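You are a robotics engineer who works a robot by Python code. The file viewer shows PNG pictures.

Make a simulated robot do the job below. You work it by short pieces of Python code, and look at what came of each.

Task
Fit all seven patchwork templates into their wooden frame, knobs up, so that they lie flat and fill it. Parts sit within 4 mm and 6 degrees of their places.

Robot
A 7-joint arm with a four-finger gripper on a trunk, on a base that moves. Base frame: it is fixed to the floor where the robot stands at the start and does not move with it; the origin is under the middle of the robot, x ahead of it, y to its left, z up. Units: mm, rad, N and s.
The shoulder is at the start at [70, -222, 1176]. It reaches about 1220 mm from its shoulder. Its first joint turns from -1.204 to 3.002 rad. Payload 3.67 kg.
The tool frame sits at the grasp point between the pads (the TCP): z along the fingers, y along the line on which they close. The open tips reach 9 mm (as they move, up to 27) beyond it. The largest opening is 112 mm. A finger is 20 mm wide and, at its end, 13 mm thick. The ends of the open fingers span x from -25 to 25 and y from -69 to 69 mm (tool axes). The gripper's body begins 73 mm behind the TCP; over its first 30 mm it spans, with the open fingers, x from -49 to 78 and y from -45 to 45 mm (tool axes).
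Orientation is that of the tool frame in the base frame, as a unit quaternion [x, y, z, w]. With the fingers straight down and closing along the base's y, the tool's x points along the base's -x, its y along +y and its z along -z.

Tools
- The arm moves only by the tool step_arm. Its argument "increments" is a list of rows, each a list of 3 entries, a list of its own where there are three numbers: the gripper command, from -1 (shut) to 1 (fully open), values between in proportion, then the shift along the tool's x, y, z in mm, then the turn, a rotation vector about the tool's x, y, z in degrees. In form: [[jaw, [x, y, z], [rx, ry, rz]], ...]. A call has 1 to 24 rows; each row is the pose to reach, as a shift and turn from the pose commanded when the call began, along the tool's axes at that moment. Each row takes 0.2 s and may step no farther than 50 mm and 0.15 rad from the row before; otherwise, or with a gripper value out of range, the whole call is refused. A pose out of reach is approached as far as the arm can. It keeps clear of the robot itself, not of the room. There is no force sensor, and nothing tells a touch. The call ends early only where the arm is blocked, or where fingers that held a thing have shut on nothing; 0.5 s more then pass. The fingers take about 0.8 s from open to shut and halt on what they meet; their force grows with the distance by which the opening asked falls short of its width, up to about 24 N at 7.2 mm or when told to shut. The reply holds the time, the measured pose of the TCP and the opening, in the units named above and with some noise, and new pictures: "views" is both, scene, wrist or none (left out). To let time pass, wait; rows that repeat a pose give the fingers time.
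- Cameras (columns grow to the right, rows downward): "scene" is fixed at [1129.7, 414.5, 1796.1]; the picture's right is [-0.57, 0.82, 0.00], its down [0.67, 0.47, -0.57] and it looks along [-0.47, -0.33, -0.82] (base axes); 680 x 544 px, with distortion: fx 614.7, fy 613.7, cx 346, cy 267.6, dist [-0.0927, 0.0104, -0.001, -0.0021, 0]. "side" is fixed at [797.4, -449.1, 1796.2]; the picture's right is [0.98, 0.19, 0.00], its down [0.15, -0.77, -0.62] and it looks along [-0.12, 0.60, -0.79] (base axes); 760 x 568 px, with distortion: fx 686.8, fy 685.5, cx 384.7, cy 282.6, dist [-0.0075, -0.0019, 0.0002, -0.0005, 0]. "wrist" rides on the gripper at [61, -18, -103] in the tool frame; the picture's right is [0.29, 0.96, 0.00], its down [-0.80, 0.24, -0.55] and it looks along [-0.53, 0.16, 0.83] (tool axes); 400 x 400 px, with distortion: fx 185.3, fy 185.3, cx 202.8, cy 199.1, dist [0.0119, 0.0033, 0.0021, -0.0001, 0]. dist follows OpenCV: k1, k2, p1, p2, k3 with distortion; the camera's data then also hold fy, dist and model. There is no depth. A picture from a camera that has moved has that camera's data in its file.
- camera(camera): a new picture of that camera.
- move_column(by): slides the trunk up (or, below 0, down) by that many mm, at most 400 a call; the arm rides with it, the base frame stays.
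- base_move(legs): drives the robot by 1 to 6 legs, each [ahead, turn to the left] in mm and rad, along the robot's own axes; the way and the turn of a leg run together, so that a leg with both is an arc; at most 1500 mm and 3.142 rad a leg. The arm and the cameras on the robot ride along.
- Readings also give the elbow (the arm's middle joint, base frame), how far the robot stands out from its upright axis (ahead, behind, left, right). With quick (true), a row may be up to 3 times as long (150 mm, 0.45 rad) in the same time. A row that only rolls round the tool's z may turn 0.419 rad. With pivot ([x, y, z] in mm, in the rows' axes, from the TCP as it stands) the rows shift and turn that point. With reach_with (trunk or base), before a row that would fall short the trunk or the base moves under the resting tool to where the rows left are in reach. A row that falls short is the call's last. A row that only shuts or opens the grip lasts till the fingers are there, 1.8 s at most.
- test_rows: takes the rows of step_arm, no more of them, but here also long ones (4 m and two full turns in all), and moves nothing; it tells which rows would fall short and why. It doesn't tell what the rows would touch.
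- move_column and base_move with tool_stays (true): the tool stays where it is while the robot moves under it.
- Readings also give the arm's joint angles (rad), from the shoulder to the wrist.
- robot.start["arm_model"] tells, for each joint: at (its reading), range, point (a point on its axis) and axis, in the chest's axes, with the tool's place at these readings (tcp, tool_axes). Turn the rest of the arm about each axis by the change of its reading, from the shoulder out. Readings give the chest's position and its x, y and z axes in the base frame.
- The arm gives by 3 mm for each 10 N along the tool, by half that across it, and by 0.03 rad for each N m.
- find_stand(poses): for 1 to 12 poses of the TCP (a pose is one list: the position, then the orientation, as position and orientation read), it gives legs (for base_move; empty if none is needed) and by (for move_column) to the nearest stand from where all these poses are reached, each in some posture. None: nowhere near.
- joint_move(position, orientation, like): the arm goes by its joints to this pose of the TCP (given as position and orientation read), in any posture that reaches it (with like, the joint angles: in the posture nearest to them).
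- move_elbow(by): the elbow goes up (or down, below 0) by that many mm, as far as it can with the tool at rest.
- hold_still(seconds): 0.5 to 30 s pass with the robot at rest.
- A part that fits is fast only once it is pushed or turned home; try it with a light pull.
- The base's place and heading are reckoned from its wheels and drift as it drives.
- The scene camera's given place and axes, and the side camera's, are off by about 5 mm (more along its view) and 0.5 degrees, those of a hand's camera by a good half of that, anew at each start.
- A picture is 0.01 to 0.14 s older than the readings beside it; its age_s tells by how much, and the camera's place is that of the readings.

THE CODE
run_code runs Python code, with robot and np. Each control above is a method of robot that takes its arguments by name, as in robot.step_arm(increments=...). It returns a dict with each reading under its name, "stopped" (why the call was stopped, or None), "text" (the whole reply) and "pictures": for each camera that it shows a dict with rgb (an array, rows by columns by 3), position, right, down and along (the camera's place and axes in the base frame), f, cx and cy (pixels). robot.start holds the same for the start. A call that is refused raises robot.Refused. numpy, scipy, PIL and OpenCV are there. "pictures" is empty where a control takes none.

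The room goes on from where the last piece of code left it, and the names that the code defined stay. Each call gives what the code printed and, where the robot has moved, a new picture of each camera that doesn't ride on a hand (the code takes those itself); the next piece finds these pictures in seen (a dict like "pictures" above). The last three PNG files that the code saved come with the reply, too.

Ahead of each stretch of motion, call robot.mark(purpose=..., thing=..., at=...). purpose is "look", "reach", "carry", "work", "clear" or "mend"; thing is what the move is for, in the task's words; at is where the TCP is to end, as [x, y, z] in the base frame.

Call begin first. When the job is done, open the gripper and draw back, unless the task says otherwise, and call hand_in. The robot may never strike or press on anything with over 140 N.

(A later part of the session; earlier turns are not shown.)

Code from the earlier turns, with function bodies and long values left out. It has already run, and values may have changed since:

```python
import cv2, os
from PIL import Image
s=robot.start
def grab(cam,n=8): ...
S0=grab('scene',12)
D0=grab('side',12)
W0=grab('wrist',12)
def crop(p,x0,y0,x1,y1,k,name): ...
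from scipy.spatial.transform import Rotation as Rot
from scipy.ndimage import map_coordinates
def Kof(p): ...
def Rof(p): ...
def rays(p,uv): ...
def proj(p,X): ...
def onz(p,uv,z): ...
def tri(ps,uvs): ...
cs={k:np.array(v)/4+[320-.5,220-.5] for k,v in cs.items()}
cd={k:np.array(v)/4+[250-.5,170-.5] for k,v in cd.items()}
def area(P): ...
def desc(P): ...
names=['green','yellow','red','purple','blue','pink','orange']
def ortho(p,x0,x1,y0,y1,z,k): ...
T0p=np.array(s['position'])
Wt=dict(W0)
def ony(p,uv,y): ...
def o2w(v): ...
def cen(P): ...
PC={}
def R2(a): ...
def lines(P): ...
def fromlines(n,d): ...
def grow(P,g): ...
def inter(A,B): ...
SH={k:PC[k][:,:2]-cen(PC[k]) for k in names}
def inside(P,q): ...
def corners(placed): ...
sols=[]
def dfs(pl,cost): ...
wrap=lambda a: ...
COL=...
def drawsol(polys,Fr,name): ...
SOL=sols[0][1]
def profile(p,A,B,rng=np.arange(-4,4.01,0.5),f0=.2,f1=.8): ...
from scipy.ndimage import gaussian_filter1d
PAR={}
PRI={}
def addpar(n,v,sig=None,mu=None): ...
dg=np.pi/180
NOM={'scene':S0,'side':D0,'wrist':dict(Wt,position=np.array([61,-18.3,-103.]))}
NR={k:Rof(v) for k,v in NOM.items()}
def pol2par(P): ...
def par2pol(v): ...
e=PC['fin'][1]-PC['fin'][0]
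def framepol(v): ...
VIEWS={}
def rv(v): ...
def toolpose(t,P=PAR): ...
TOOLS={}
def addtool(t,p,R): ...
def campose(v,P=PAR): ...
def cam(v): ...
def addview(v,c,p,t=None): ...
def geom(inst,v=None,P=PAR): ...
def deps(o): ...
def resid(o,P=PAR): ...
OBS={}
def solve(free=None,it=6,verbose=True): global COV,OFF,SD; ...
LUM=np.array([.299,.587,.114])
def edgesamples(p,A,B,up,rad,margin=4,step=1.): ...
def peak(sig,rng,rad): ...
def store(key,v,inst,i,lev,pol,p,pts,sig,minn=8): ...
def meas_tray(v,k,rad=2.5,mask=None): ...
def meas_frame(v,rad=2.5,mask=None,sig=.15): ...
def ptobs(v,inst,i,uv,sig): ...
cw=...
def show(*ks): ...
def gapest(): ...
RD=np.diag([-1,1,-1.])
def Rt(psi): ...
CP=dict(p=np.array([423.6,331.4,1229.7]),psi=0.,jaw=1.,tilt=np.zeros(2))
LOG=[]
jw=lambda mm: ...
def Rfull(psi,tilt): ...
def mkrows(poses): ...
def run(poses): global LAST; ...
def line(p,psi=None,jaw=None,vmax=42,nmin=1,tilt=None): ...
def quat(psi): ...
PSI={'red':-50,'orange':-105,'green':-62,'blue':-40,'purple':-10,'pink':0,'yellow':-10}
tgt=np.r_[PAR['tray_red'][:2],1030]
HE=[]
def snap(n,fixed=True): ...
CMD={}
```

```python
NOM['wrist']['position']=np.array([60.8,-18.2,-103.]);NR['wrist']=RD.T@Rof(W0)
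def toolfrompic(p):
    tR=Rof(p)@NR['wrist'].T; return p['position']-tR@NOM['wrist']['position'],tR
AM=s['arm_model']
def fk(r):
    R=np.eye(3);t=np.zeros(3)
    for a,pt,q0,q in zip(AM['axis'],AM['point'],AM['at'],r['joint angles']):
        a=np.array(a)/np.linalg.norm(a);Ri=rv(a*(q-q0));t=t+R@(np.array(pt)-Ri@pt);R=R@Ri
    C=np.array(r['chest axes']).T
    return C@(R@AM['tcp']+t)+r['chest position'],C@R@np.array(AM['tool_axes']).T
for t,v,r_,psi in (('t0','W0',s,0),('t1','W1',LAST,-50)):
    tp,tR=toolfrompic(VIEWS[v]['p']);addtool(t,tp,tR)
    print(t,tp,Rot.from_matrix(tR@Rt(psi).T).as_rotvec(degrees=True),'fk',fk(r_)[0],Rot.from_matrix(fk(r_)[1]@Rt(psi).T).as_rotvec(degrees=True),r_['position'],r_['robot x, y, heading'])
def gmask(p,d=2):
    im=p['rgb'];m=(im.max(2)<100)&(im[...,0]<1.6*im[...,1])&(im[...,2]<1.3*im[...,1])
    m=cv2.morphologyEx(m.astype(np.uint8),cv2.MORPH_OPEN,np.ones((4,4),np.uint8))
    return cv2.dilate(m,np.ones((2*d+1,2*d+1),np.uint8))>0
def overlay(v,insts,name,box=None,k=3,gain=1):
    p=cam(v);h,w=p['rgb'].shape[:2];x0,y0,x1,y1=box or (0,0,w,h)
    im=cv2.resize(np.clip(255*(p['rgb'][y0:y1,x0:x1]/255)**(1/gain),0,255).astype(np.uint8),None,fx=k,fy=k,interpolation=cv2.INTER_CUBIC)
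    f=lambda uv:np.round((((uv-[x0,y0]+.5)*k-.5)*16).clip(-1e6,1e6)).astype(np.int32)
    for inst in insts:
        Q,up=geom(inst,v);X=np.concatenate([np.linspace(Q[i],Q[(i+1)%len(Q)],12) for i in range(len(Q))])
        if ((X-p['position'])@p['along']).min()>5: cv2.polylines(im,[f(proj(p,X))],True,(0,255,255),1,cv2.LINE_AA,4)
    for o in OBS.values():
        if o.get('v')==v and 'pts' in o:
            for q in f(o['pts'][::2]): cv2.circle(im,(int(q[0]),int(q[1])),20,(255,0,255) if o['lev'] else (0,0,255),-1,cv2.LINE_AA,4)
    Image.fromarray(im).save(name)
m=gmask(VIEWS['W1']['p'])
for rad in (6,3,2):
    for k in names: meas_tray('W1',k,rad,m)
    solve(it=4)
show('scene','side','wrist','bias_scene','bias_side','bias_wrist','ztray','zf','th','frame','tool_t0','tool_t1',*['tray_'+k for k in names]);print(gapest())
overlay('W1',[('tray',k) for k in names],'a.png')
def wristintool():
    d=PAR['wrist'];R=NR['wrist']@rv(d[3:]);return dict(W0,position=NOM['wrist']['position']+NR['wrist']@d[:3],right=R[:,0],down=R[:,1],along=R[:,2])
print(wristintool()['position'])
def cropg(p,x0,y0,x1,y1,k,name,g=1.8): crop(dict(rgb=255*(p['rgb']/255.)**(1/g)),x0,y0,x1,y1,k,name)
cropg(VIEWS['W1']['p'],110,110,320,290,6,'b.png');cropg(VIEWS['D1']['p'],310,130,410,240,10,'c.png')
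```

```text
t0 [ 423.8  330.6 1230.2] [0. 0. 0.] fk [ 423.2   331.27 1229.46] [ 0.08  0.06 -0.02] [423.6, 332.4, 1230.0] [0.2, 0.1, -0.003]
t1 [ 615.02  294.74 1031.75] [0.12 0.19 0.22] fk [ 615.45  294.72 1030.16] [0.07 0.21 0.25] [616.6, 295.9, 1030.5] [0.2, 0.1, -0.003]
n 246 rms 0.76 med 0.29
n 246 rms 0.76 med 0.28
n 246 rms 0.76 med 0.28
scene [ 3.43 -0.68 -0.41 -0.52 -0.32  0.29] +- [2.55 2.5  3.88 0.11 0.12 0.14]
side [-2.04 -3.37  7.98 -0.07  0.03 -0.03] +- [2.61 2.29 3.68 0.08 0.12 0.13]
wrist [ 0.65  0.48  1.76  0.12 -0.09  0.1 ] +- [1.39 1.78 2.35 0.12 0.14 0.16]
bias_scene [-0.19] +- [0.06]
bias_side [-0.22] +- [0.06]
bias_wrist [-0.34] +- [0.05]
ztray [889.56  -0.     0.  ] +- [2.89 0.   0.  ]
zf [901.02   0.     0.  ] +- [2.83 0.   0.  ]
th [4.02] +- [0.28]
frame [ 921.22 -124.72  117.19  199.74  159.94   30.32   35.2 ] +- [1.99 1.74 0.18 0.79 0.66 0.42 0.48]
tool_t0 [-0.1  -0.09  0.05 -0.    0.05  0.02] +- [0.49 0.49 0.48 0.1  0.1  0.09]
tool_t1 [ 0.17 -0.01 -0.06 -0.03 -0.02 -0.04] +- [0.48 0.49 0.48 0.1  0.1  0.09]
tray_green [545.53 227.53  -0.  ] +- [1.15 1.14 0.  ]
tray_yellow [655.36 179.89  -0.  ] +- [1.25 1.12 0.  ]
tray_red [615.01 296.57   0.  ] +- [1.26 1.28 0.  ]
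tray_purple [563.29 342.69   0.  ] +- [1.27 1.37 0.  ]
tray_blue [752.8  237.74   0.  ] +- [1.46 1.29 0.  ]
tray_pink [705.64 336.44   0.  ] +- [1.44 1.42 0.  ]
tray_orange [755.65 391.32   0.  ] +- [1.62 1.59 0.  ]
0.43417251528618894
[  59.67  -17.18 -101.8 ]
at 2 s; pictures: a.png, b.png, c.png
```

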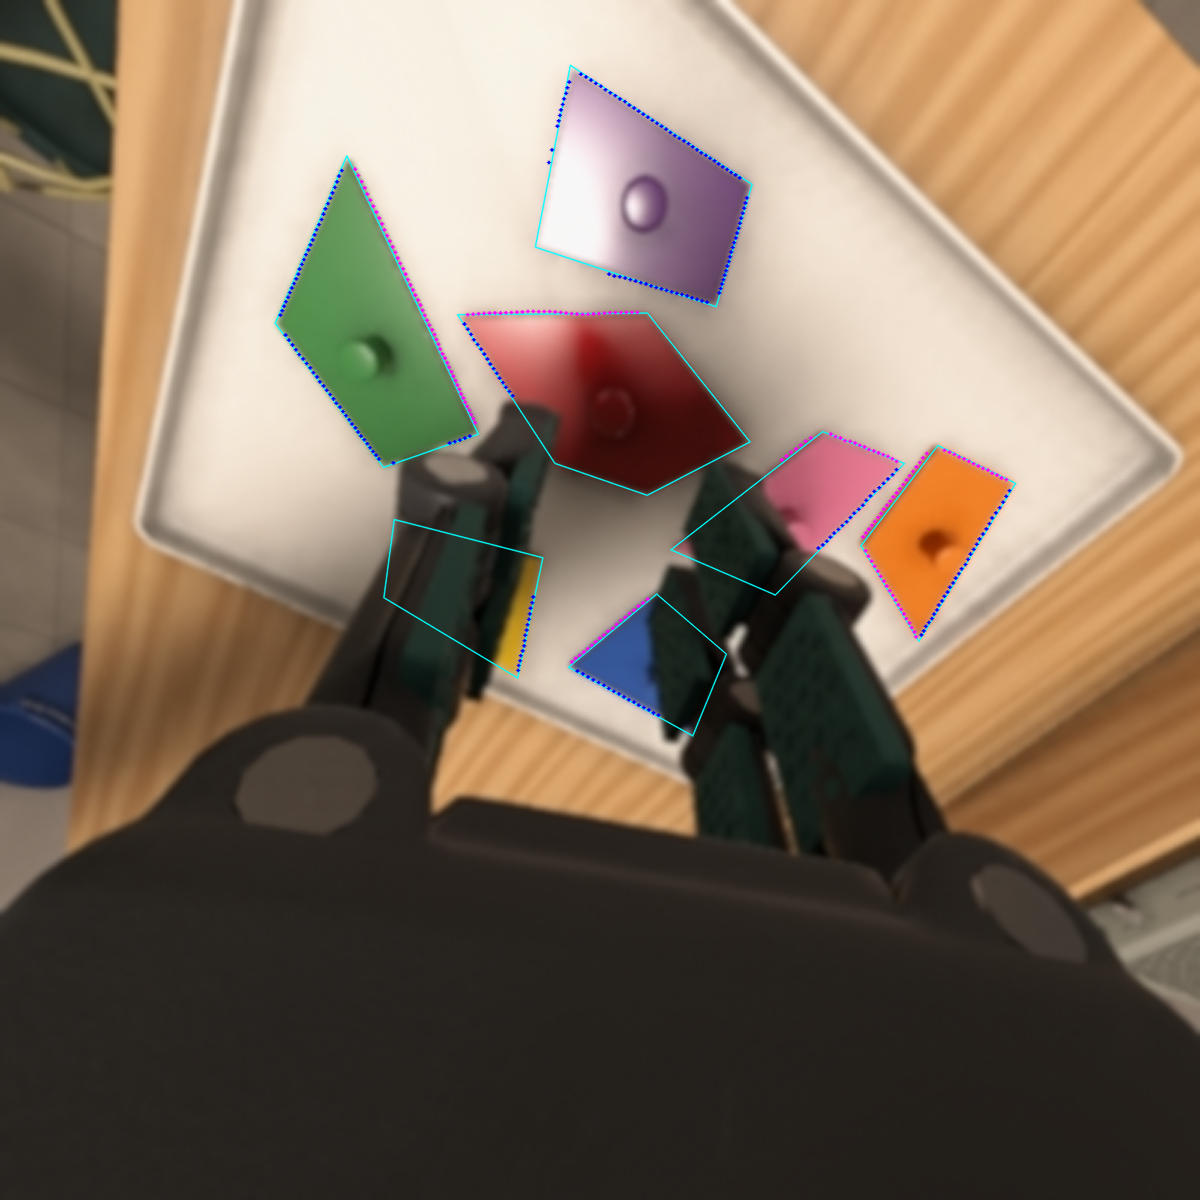

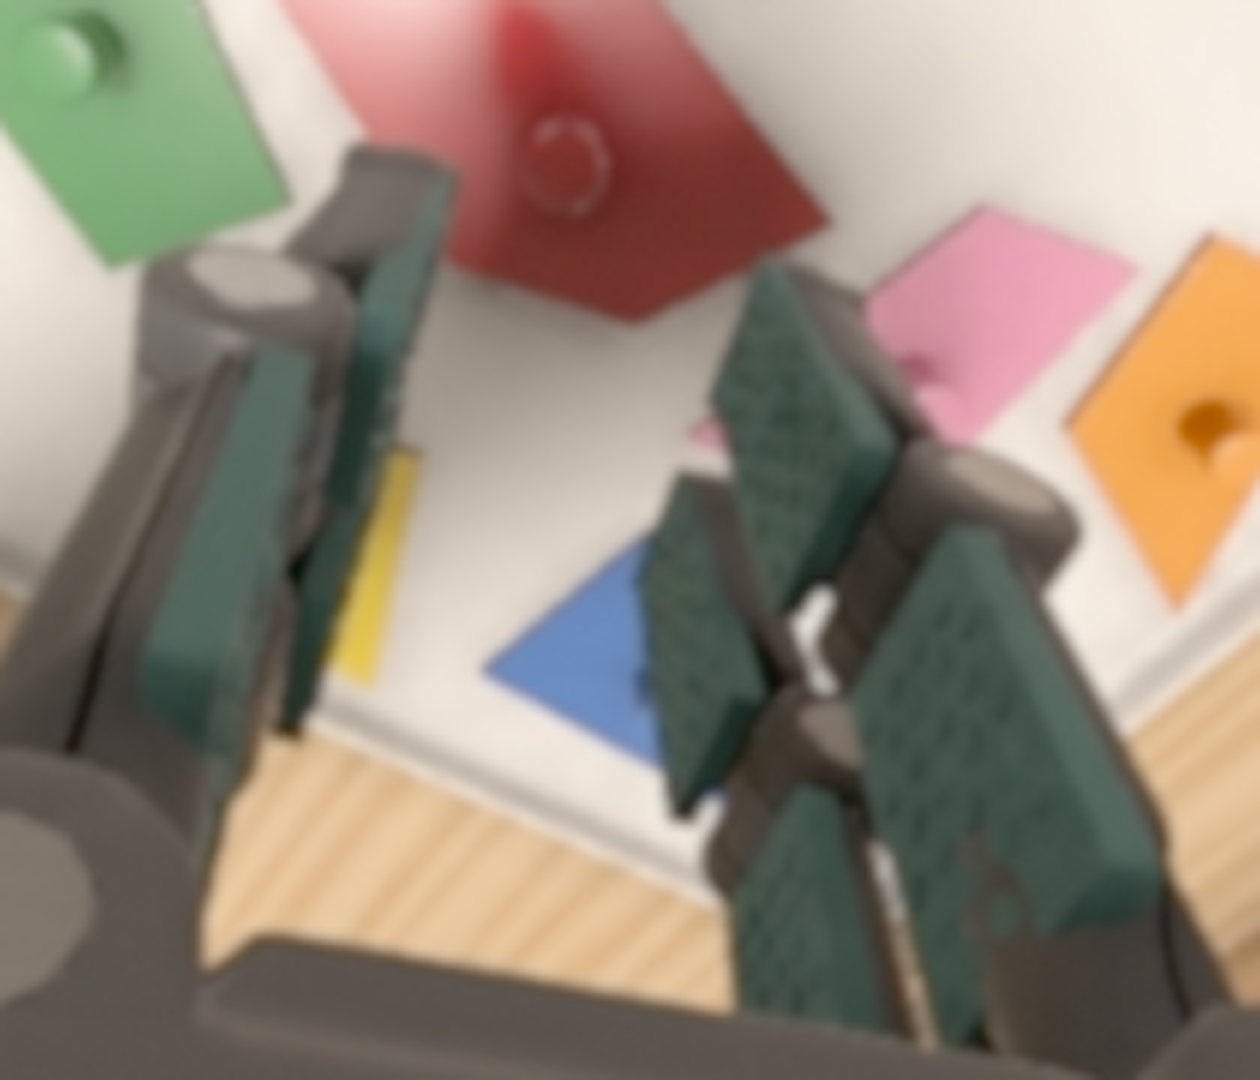

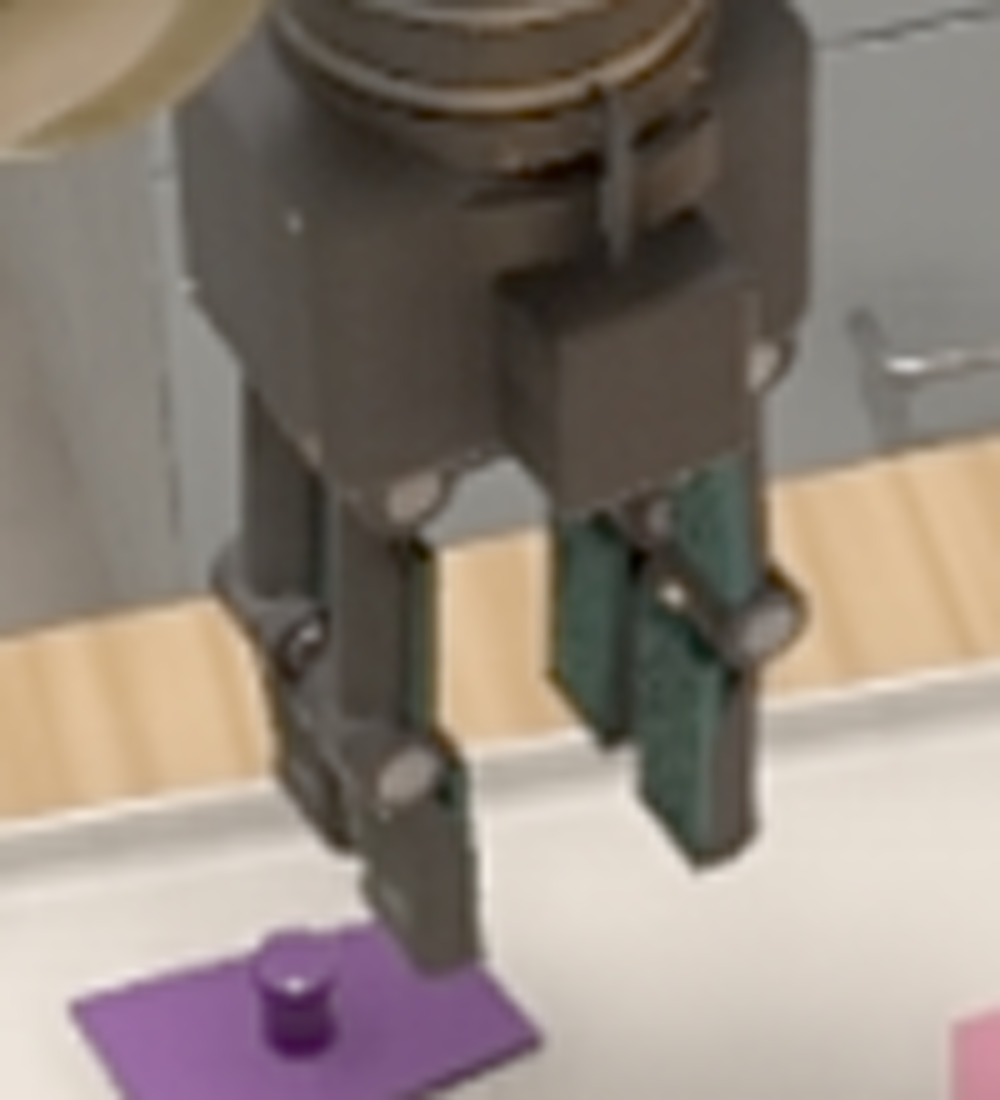

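```python
def tooles(r,p):
    a,A=fk(r);b,B=toolfrompic(p);c=np.array(r['position']);C=Rot.from_quat(r['orientation']).as_matrix()
    return .4*a+.3*b+.3*c,Rot.from_matrix([A,B,C]).mean().as_matrix()
addtool('t0',*tooles(s,W0));addtool('t1',*tooles(LAST,VIEWS['W1']['p']))
# xp, xd, yb, zb, c, L, l, pad inner x, pad outer x
addpar('grip',[29,27,30,-75,10,55,47,5,25],[5,5,5,5,5,8,8,1,1])
def gpt(kind,sx,sy,gap,P):
    xp,xd,yb,zb,c,L,l,xi,xo=P['grip'];zd=zb+np.sqrt(L*L-(gap/2+c-yb)**2)
    if kind=='b': return np.array([sx*xp,sy*yb,zb])
    if kind=='d': return np.array([sx*xd,sy*(gap/2+c),zd])
    return np.array([sx*(xi if kind=='i' else xo),sy*gap/2,zd+l])
def gobs(v,gap,org,k,L):
    for kind,sx,sy,uv in L:
        uv=(np.array(uv)+.5)/k-.5+org;t=VIEWS[v]['tool'];sig=(.5 if kind in 'bd' else .8)*(1 if VIEWS[v]['cam']!='wrist' else (4 if kind=='b' else 1.3))
        OBS['g',v,kind,sx,sy]=dict(fn=(lambda P,kind=kind,sx=sx,sy=sy,uv=uv,t=t,sig=sig:(proj(cam(v),toolpose(t,P)[0]+toolpose(t,P)[1]@gpt(kind,sx,sy,gap,P))[0]-uv)/sig),deps=[VIEWS[v]['cam'],'tool_'+t,'grip'])
gobs('S0',111.8,[520,0],6,[('b',-1,-1,(358,476)),('b',-1,1,(608,580)),('d',-1,-1,(140,543)),('d',-1,1,(733,796))])
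gobs('D0',111.8,[160,0],8,[('b',-1,-1,(553,200)),('d',-1,-1,(513,548))])
gobs('W0',111.8,[0,0],3,[('b',1,-1,(305,783)),('b',1,1,(1031,913)),('d',1,-1,(68,435)),('d',1,1,(1098,695)),('o',1,1,(885,535)),('i',1,1,(841,601)),('i',-1,1,(818,638)),('o',-1,1,(785,692)),('o',1,-1,(356,380)),('i',1,-1,(354,476)),('i',-1,-1,(350,521)),('o',-1,-1,(348,594))])
gobs('W1',36.1,[110,110],6,[('d',1,-1,(252,277)),('d',1,1,(996,484)),('o',1,1,(762,258)),('i',1,1,(710,400)),('i',-1,1,(678,472)),('o',-1,1,(638,578)),('o',1,-1,(461,170))])
gobs('D1',36.1,[310,130],10,[('b',-1,-1,(414,495)),('d',-1,-1,(408,772)),('d',-1,1,(765,630)),('o',-1,1,(697,872)),('i',-1,1,(638,790)),('i',1,1,(605,748)),('o',1,1,(550,680))])
GAM={'wrist':2.2,'scene':1.,'side':1.}
def lin(pr,v): return 255*(np.clip(pr,0,300)/255)**GAM[VIEWS[v]['cam']]
def unmasked(mask,uv): return ~mask[np.clip(uv[:,1].round().astype(int),0,mask.shape[0]-1),np.clip(uv[:,0].round().astype(int),0,mask.shape[1]-1)]
def meas_tray(v,k,rad=2.5,mask=None,inst=None):
    p=cam(v);inst=inst or ('tray',k);Q,up=geom(inst,v)
    for i in range(len(Q)):
        X,uv,nn,w,rng,pr,ok=edgesamples(p,Q[i],Q[(i+1)%len(Q)],up,rad)
        near=w.mean()>0
        wt=LUM if k not in('yellow','orange') else np.array([.15,.35,.5])
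        if VIEWS[v]['cam']=='wrist': wt=.3*LUM+.7*np.eye(3)[np.argmin(COL[k])]
        sg=lin(pr,v)@wt;d,g,j=peak(sg,rng,rad);a=np.arange(len(j))
        out=pr[a,j+10];ins=pr[a,j-10]
        ok&=(g>4)&(out.min(1)>70)&(out.min(1)>.6*out.max(1))&(ins.max(1)>45)&(sg[a,j-10]<.8*sg[a,j+10])
        if VIEWS[v]['cam']=='wrist': ok&=sg[a,j-10]<.55*sg[a,j+10]
        if mask is not None: ok&=unmasked(mask,uv)
        store((v,inst,i),v,inst,i,1. if near else 0.,1,p,(uv+d[:,None]*nn)[ok],.15)
for gm in (1.,2.2):
    GAM['wrist']=gm
    for _ in range(2):
        for v in ('W0','W1'):
            m=gmask(VIEWS[v]['p'])
            for k in names: meas_tray(v,k,2,m)
        solve(it=3)
    show('scene','side','wrist','bias_scene','bias_side','bias_wrist','ztray','zf','th','frame','grip','tray_red');print(gapest(),wristintool()['position'])
print([ (g,gpt('o',1,1,g,PAR)[2].round(1)) for g in (112,36,28,10,0)])
for key,o in OBS.items():
    if key[0]=='g' and abs(resid(o)).max()>1.3: print(key,resid(o))
```

```text
n 286 rms 0.49 med 0.29
n 288 rms 0.5 med 0.29
scene [ 3.79 -0.4  -3.09 -0.56 -0.32  0.36] +- [1.73 1.95 2.62 0.08 0.1  0.09]
side [-3.08 -3.37  5.49 -0.09  0.09  0.02] +- [1.79 1.92 2.81 0.07 0.09 0.09]
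wrist [ 0.57 -1.    1.78  0.04 -0.03  0.19] +- [0.25 1.28 1.92 0.1  0.1  0.09]
bias_scene [-0.07] +- [0.07]
bias_side [-0.1] +- [0.07]
bias_wrist [-0.37] +- [0.06]
ztray [887.56  -0.    -0.  ] +- [2.47 0.   0.  ]
zf [899.1   0.    0. ] +- [2.44 0.   0.  ]
th [4.09] +- [0.29]
frame [ 921.88 -125.31  117.11  200.23  160.23   30.31   35.19] +- [1.3  1.3  0.13 0.54 0.47 0.41 0.47]
grip [ 26.12  25.73  27.99 -76.98  12.98  55.61  47.62   5.46  24.52] +- [0.48 0.29 0.26 2.3  0.25 0.44 0.48 0.3  0.28]
tray_red [615.22 297.98   0.  ] +- [0.53 0.49 0.  ]
0.706014143584243 [  60.82  -17.61 -100.97]
n 312 rms 0.5 med 0.29
n 312 rms 0.5 med 0.28
scene [ 3.93 -0.15 -2.79 -0.55 -0.33  0.37] +- [1.71 1.94 2.61 0.08 0.09 0.09]
side [-3.19 -4.11  5.57 -0.14  0.09  0.03] +- [1.78 1.91 2.8  0.07 0.09 0.09]
wrist [ 0.66 -1.04  1.87  0.05 -0.06  0.18] +- [0.24 1.28 1.92 0.1  0.09 0.09]
bias_scene [-0.13] +- [0.06]
bias_side [-0.16] +- [0.06]
bias_wrist [0.04] +- [0.05]
ztray [887.34  -0.     0.  ] +- [2.47 0.   0.  ]
zf [899.06   0.     0.  ] +- [2.44 0.   0.  ]
th [3.98] +- [0.27]
frame [ 921.76 -125.48  117.12  200.37  160.39   30.35   35.23] +- [1.29 1.29 0.13 0.53 0.46 0.41 0.47]
grip [ 26.13  25.73  27.98 -76.85  12.97  55.61  47.64   5.46  24.52] +- [0.47 0.29 0.26 2.3  0.25 0.44 0.48 0.3  0.28]
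tray_red [615.04 297.77   0.  ] +- [0.52 0.48 0.  ]
0.5580158798034409 [  60.83  -17.52 -100.86]
[(112, np.float64(8.4)), (36, np.float64(26.3)), (28, np.float64(26.4)), (10, np.float64(25.5)), (0, np.float64(24.3))]
('g', 'W1', 'o', -1, 1) [-1.5   0.59]
at 2 s; pictures: none, as the robot has not moved
```

```python
OBS['reach']=dict(fn=lambda P:np.array([gpt('o',1,1,30,P)[2]-26.6,gpt('o',1,1,112,P)[2]-8.6])/.5,deps=['grip'])
solve(it=2);show('ztray','zf','tray_red')
OFFS=np.array([-.4,-.1,.4])
tgt=np.r_[PAR['tray_red'][:2],PAR['ztray'][0]+30]
robot.mark(purpose='reach',thing='red patchwork template',at=[float(x) for x in tgt])
run(line(tgt-OFFS,jaw=jw(28),vmax=32))
def snap(n,fixed=True):
    t='t%d'%n;p=grab('wrist',10)
    addtool(t,*tooles(LAST,p));addview('W%d'%n,'wrist',p,t);CMD[t]=dict(CP)
    if fixed: addview('S%d'%n,'scene',grab('scene',3),t);addview('D%d'%n,'side',grab('side',3),t)
    print('fk-cmd',fk(LAST)[0]-CP['p'],'pic-cmd',toolfrompic(p)[0]-CP['p'],'read-cmd',LAST['position']-CP['p'])
snap(2);overlay('W2',[('tray',k) for k in names],'a.png',gain=1.5)
cropg(VIEWS['D2']['p'],310,190,420,290,9,'b.png',1.4);cropg(VIEWS['S2']['p'],420,270,530,380,9,'c.png',1.4)
```

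```text
n 314 rms 0.49 med 0.29
ztray [887.11  -0.     0.  ] +- [0.92 0.   0.  ]
zf [898.83   0.     0.  ] +- [0.97 0.   0.  ]
tray_red [615.04 297.76   0.  ] +- [0.52 0.48 0.  ]
rows 6 t 4.2 stopped None pos [615.6, 299.4, 918.4] err [0.16 1.54 1.69] rot err [0.1  0.21 0.2 ] gap 27.8 
  q [2.009, -0.145, 1.037, 1.583, 2.079, 1.023, -0.81] elbow [539.2, -112.5, 1373.9] chest [-0.5, 0.6, 1174.3]
fk-cmd [0.12 1.94 1.86] pic-cmd [-0.08  1.52  2.13] read-cmd [0.16 1.54 1.69]
at 4 s; pictures: scene, side, a.png, b.png, c.png
```

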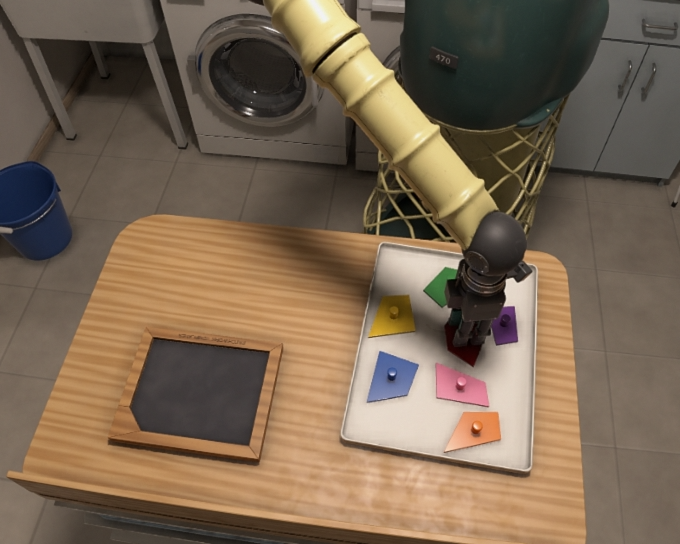

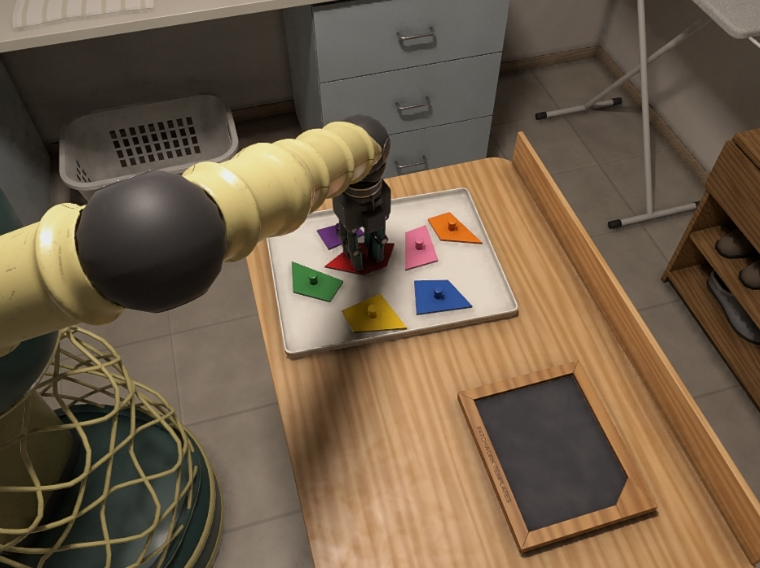

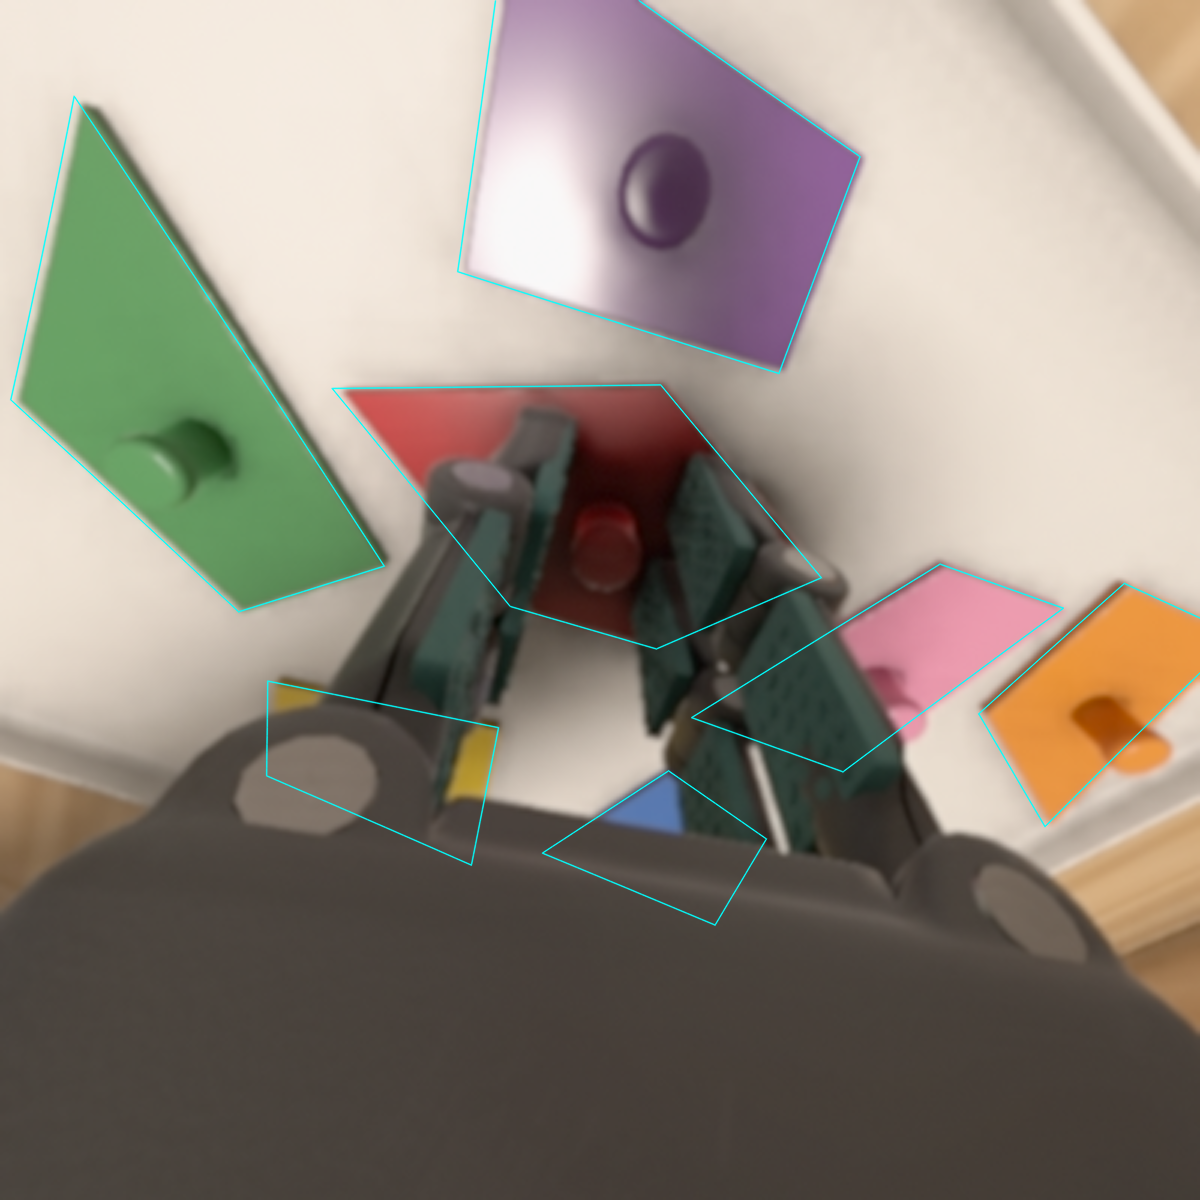

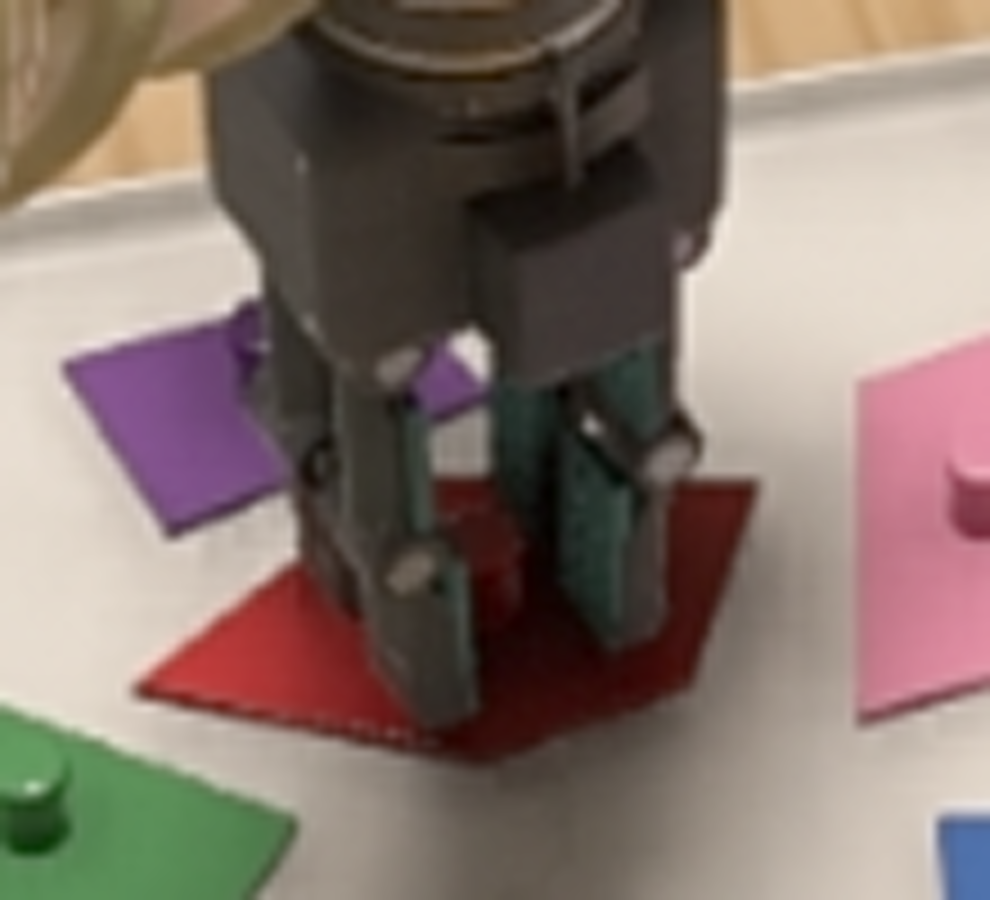

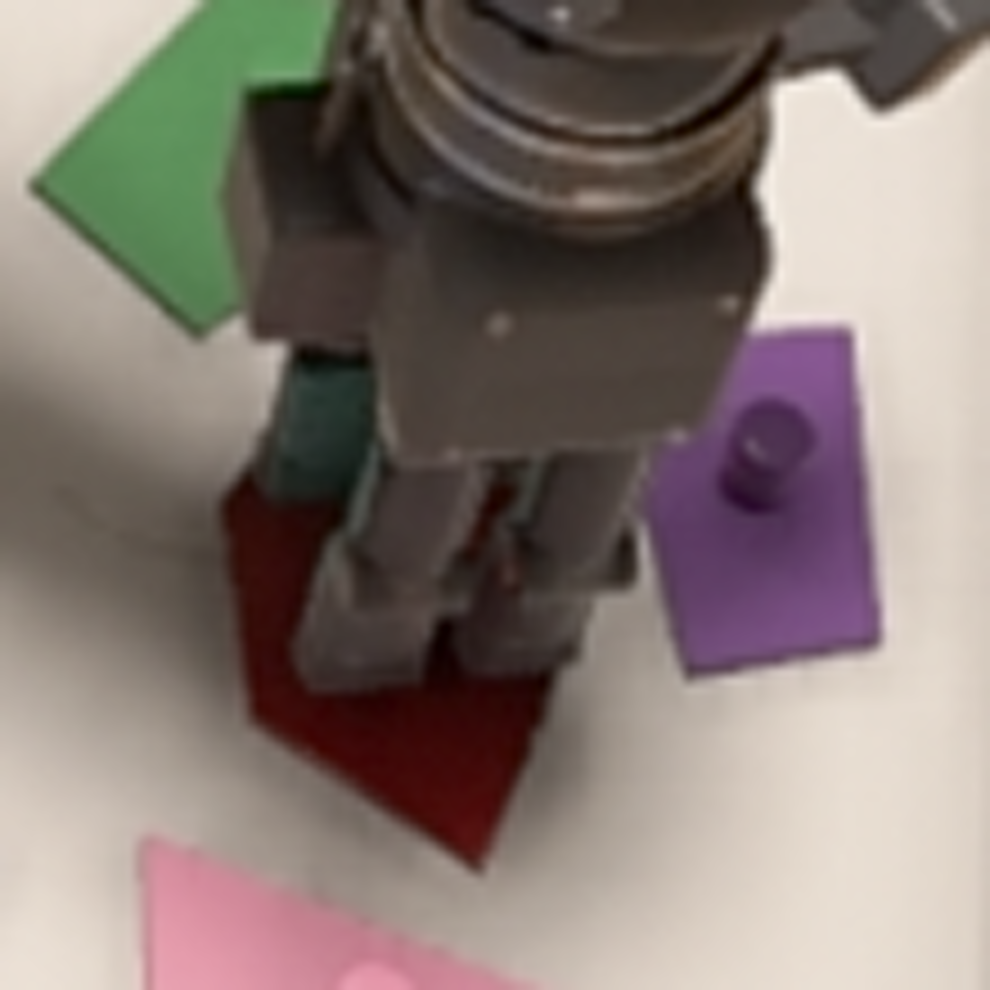

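```python
for t in TOOLS: PRI['tool_'+t][1][:3]=.8
def addtool(t,p,R): TOOLS[t]=(np.array(p,float),R); addpar('tool_'+t,np.zeros(6),[.8]*3+[.002]*3)
m=gmask(VIEWS['W2']['p'])
for rad in (5,2.5):
    for k in names: meas_tray('W2',k,rad,m)
    solve(it=3)
show('scene','side','wrist','bias_scene','bias_side','bias_wrist','ztray','zf','th','frame','grip','tray_red','tool_t0','tool_t1','tool_t2');print(gapest(),wristintool()['position'])
tp,tR=toolpose('t2');print(tp,tp-CP['p'],'knob base in tool',tR.T@(np.r_[PAR['tray_red'][:2],PAR['ztray'][0]]-tp))
for key,o in OBS.items():
    if key[0]=='W2': print(key,resid(o),len(o['pts']),o['lev'])
print(LAST['text'])
Image.fromarray(ortho(cam('W2'),540,590,320,370,PAR['ztray'][0]+17,16)).save('a.png')
```

```text
n 352 rms 0.55 med 0.27
n 344 rms 0.54 med 0.26
scene [ 4.43  0.16 -2.23 -0.55 -0.34  0.35] +- [1.69 1.61 2.19 0.08 0.09 0.09]
side [-2.96 -3.99  6.73 -0.11  0.1  -0.01] +- [1.78 1.47 2.55 0.07 0.08 0.09]
wrist [ 0.66 -1.16  2.14  0.04 -0.07  0.16] +- [0.23 0.34 0.49 0.09 0.09 0.09]
bias_scene [-0.05] +- [0.05]
bias_side [-0.08] +- [0.05]
bias_wrist [0.1] +- [0.04]
ztray [887.48  -0.     0.  ] +- [0.87 0.   0.  ]
zf [899.23   0.     0.  ] +- [0.93 0.   0.  ]
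th [3.86] +- [0.26]
frame [ 921.99 -124.55  117.14  199.95  160.02   30.25   35.13] +- [1.3  1.32 0.13 0.54 0.46 0.41 0.47]
grip [ 26.12  25.7   27.96 -76.6   12.93  55.59  47.61   5.46  24.49] +- [0.47 0.29 0.26 0.6  0.25 0.43 0.47 0.3  0.28]
tray_red [615.42 298.08   0.  ] +- [0.55 0.52 0.  ]
tool_t0 [ 0.4  -0.03 -0.44  0.02 -0.04  0.07] +- [0.61 0.57 0.64 0.08 0.09 0.07]
tool_t1 [ 0.2   0.3   0.43  0.06  0.02 -0.01] +- [0.5  0.5  0.49 0.09 0.08 0.07]
tool_t2 [-0.38 -0.59 -0.04 -0.02  0.07 -0.04] +- [0.51 0.5  0.58 0.09 0.08 0.07]
0.6809503539286983 [  60.78  -17.5  -100.58]
[615.13 298.96 918.56] [-0.31  1.1   1.85] knob base in tool [-0.98 -0.28 31.08]
('W2', ('tray', 'green'), 0) [-0.04 -0.1 ] 100 0.0
('W2', ('tray', 'green'), 2) [0.02 0.06] 24 0.0
('W2', ('tray', 'green'), 3) [0.17 0.2 ] 103 0.0
('W2', ('tray', 'yellow'), 2) [-0.37 -1.08] 19 1.0
('W2', ('tray', 'red'), 0) [-0.28  0.16] 108 1.0
('W2', ('tray', 'red'), 4) [-0.21 -0.5 ] 38 0.0
('W2', ('tray', 'purple'), 0) [ 0.76 -0.54] 28 0.0
('W2', ('tray', 'purple'), 1) [-0.42  0.17] 89 0.0
('W2', ('tray', 'purple'), 2) [0.06 0.16] 76 0.0
('W2', ('tray', 'purple'), 3) [-0.95  0.4 ] 46 0.0
('W2', ('tray', 'pink'), 1) [-0.06 -0.33] 43 1.0
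('W2', ('tray', 'pink'), 2) [-0.45 -0.11] 43 0.0
('W2', ('tray', 'orange'), 1) [-0.35 -0.65] 21 1.0
('W2', ('tray', 'orange'), 2) [ 0.43 -0.22] 48 0.0
('W2', ('tray', 'orange'), 3) [-0.71 -1.31] 43 1.0
time: 4.2
position: [615.6, 299.4, 918.4]
orientation: [0.421, 0.907, 0.0, -0.002]
finger_gap: 27.8
joint angles: [2.009, -0.145, 1.037, 1.583, 2.079, 1.023, -0.81]
elbow: [539.2, -112.5, 1373.9]
joints allow a turn about the tool's z of: [1.745, -2.269]
trunk travel left (down, up): [-624.0, 216.0]
robot x, y, heading: [0.2, 0.1, -0.003]
stands out: [666.0, 280.0, 355.0, 300.0]
chest position: [-0.5, 0.6, 1174.3]
chest axes: [[1.0, 0.0, -0.0002], [0.0, 1.0, 0.0001], [0.0002, -0.0001, 1.0]]
at 4 s; pictures: a.png
```

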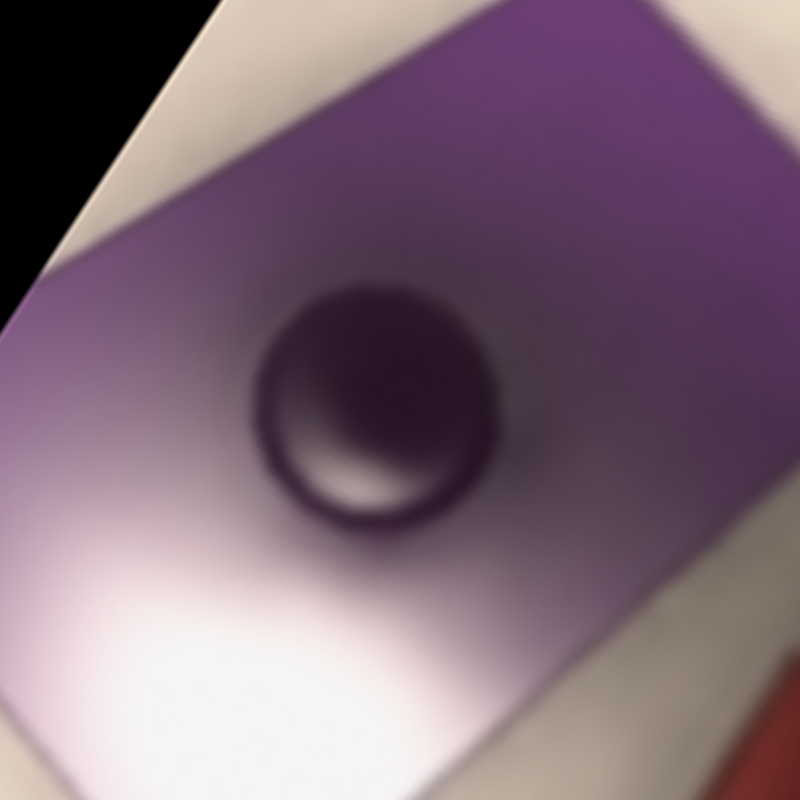

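```python
tgt=CP['p']+[.3,-.8,-1.2]
robot.mark(purpose='reach',thing='red patchwork template',at=[float(x) for x in tgt])
run([(tgt,CP['psi'],jw(20)),(tgt,CP['psi'],-1)])
snap(3);overlay('W3',[('tray',k) for k in names],'a.png',gain=1.5)
cropg(VIEWS['D3']['p'],310,190,420,290,9,'b.png',1.4);cropg(VIEWS['W3']['p'],110,100,300,280,6,'c.png',2)
```

```text
rows 2 t 4.9 stopped None pos [616.1, 299.8, 915.5] err [ 0.36  2.74 -0.01] rot err [0.1  0.21 0.2 ] gap 11.3 
  q [2.005, -0.147, 1.035, 1.583, 2.077, 1.023, -0.812] elbow [538.3, -115.8, 1374.8] chest [-0.5, 0.7, 1174.3]
fk-cmd [-1.27  2.66 -0.34] pic-cmd [-0.7   2.39  0.88] read-cmd [ 0.36  2.74 -0.01]
at 5 s; pictures: scene, side, a.png, b.png, c.png
```

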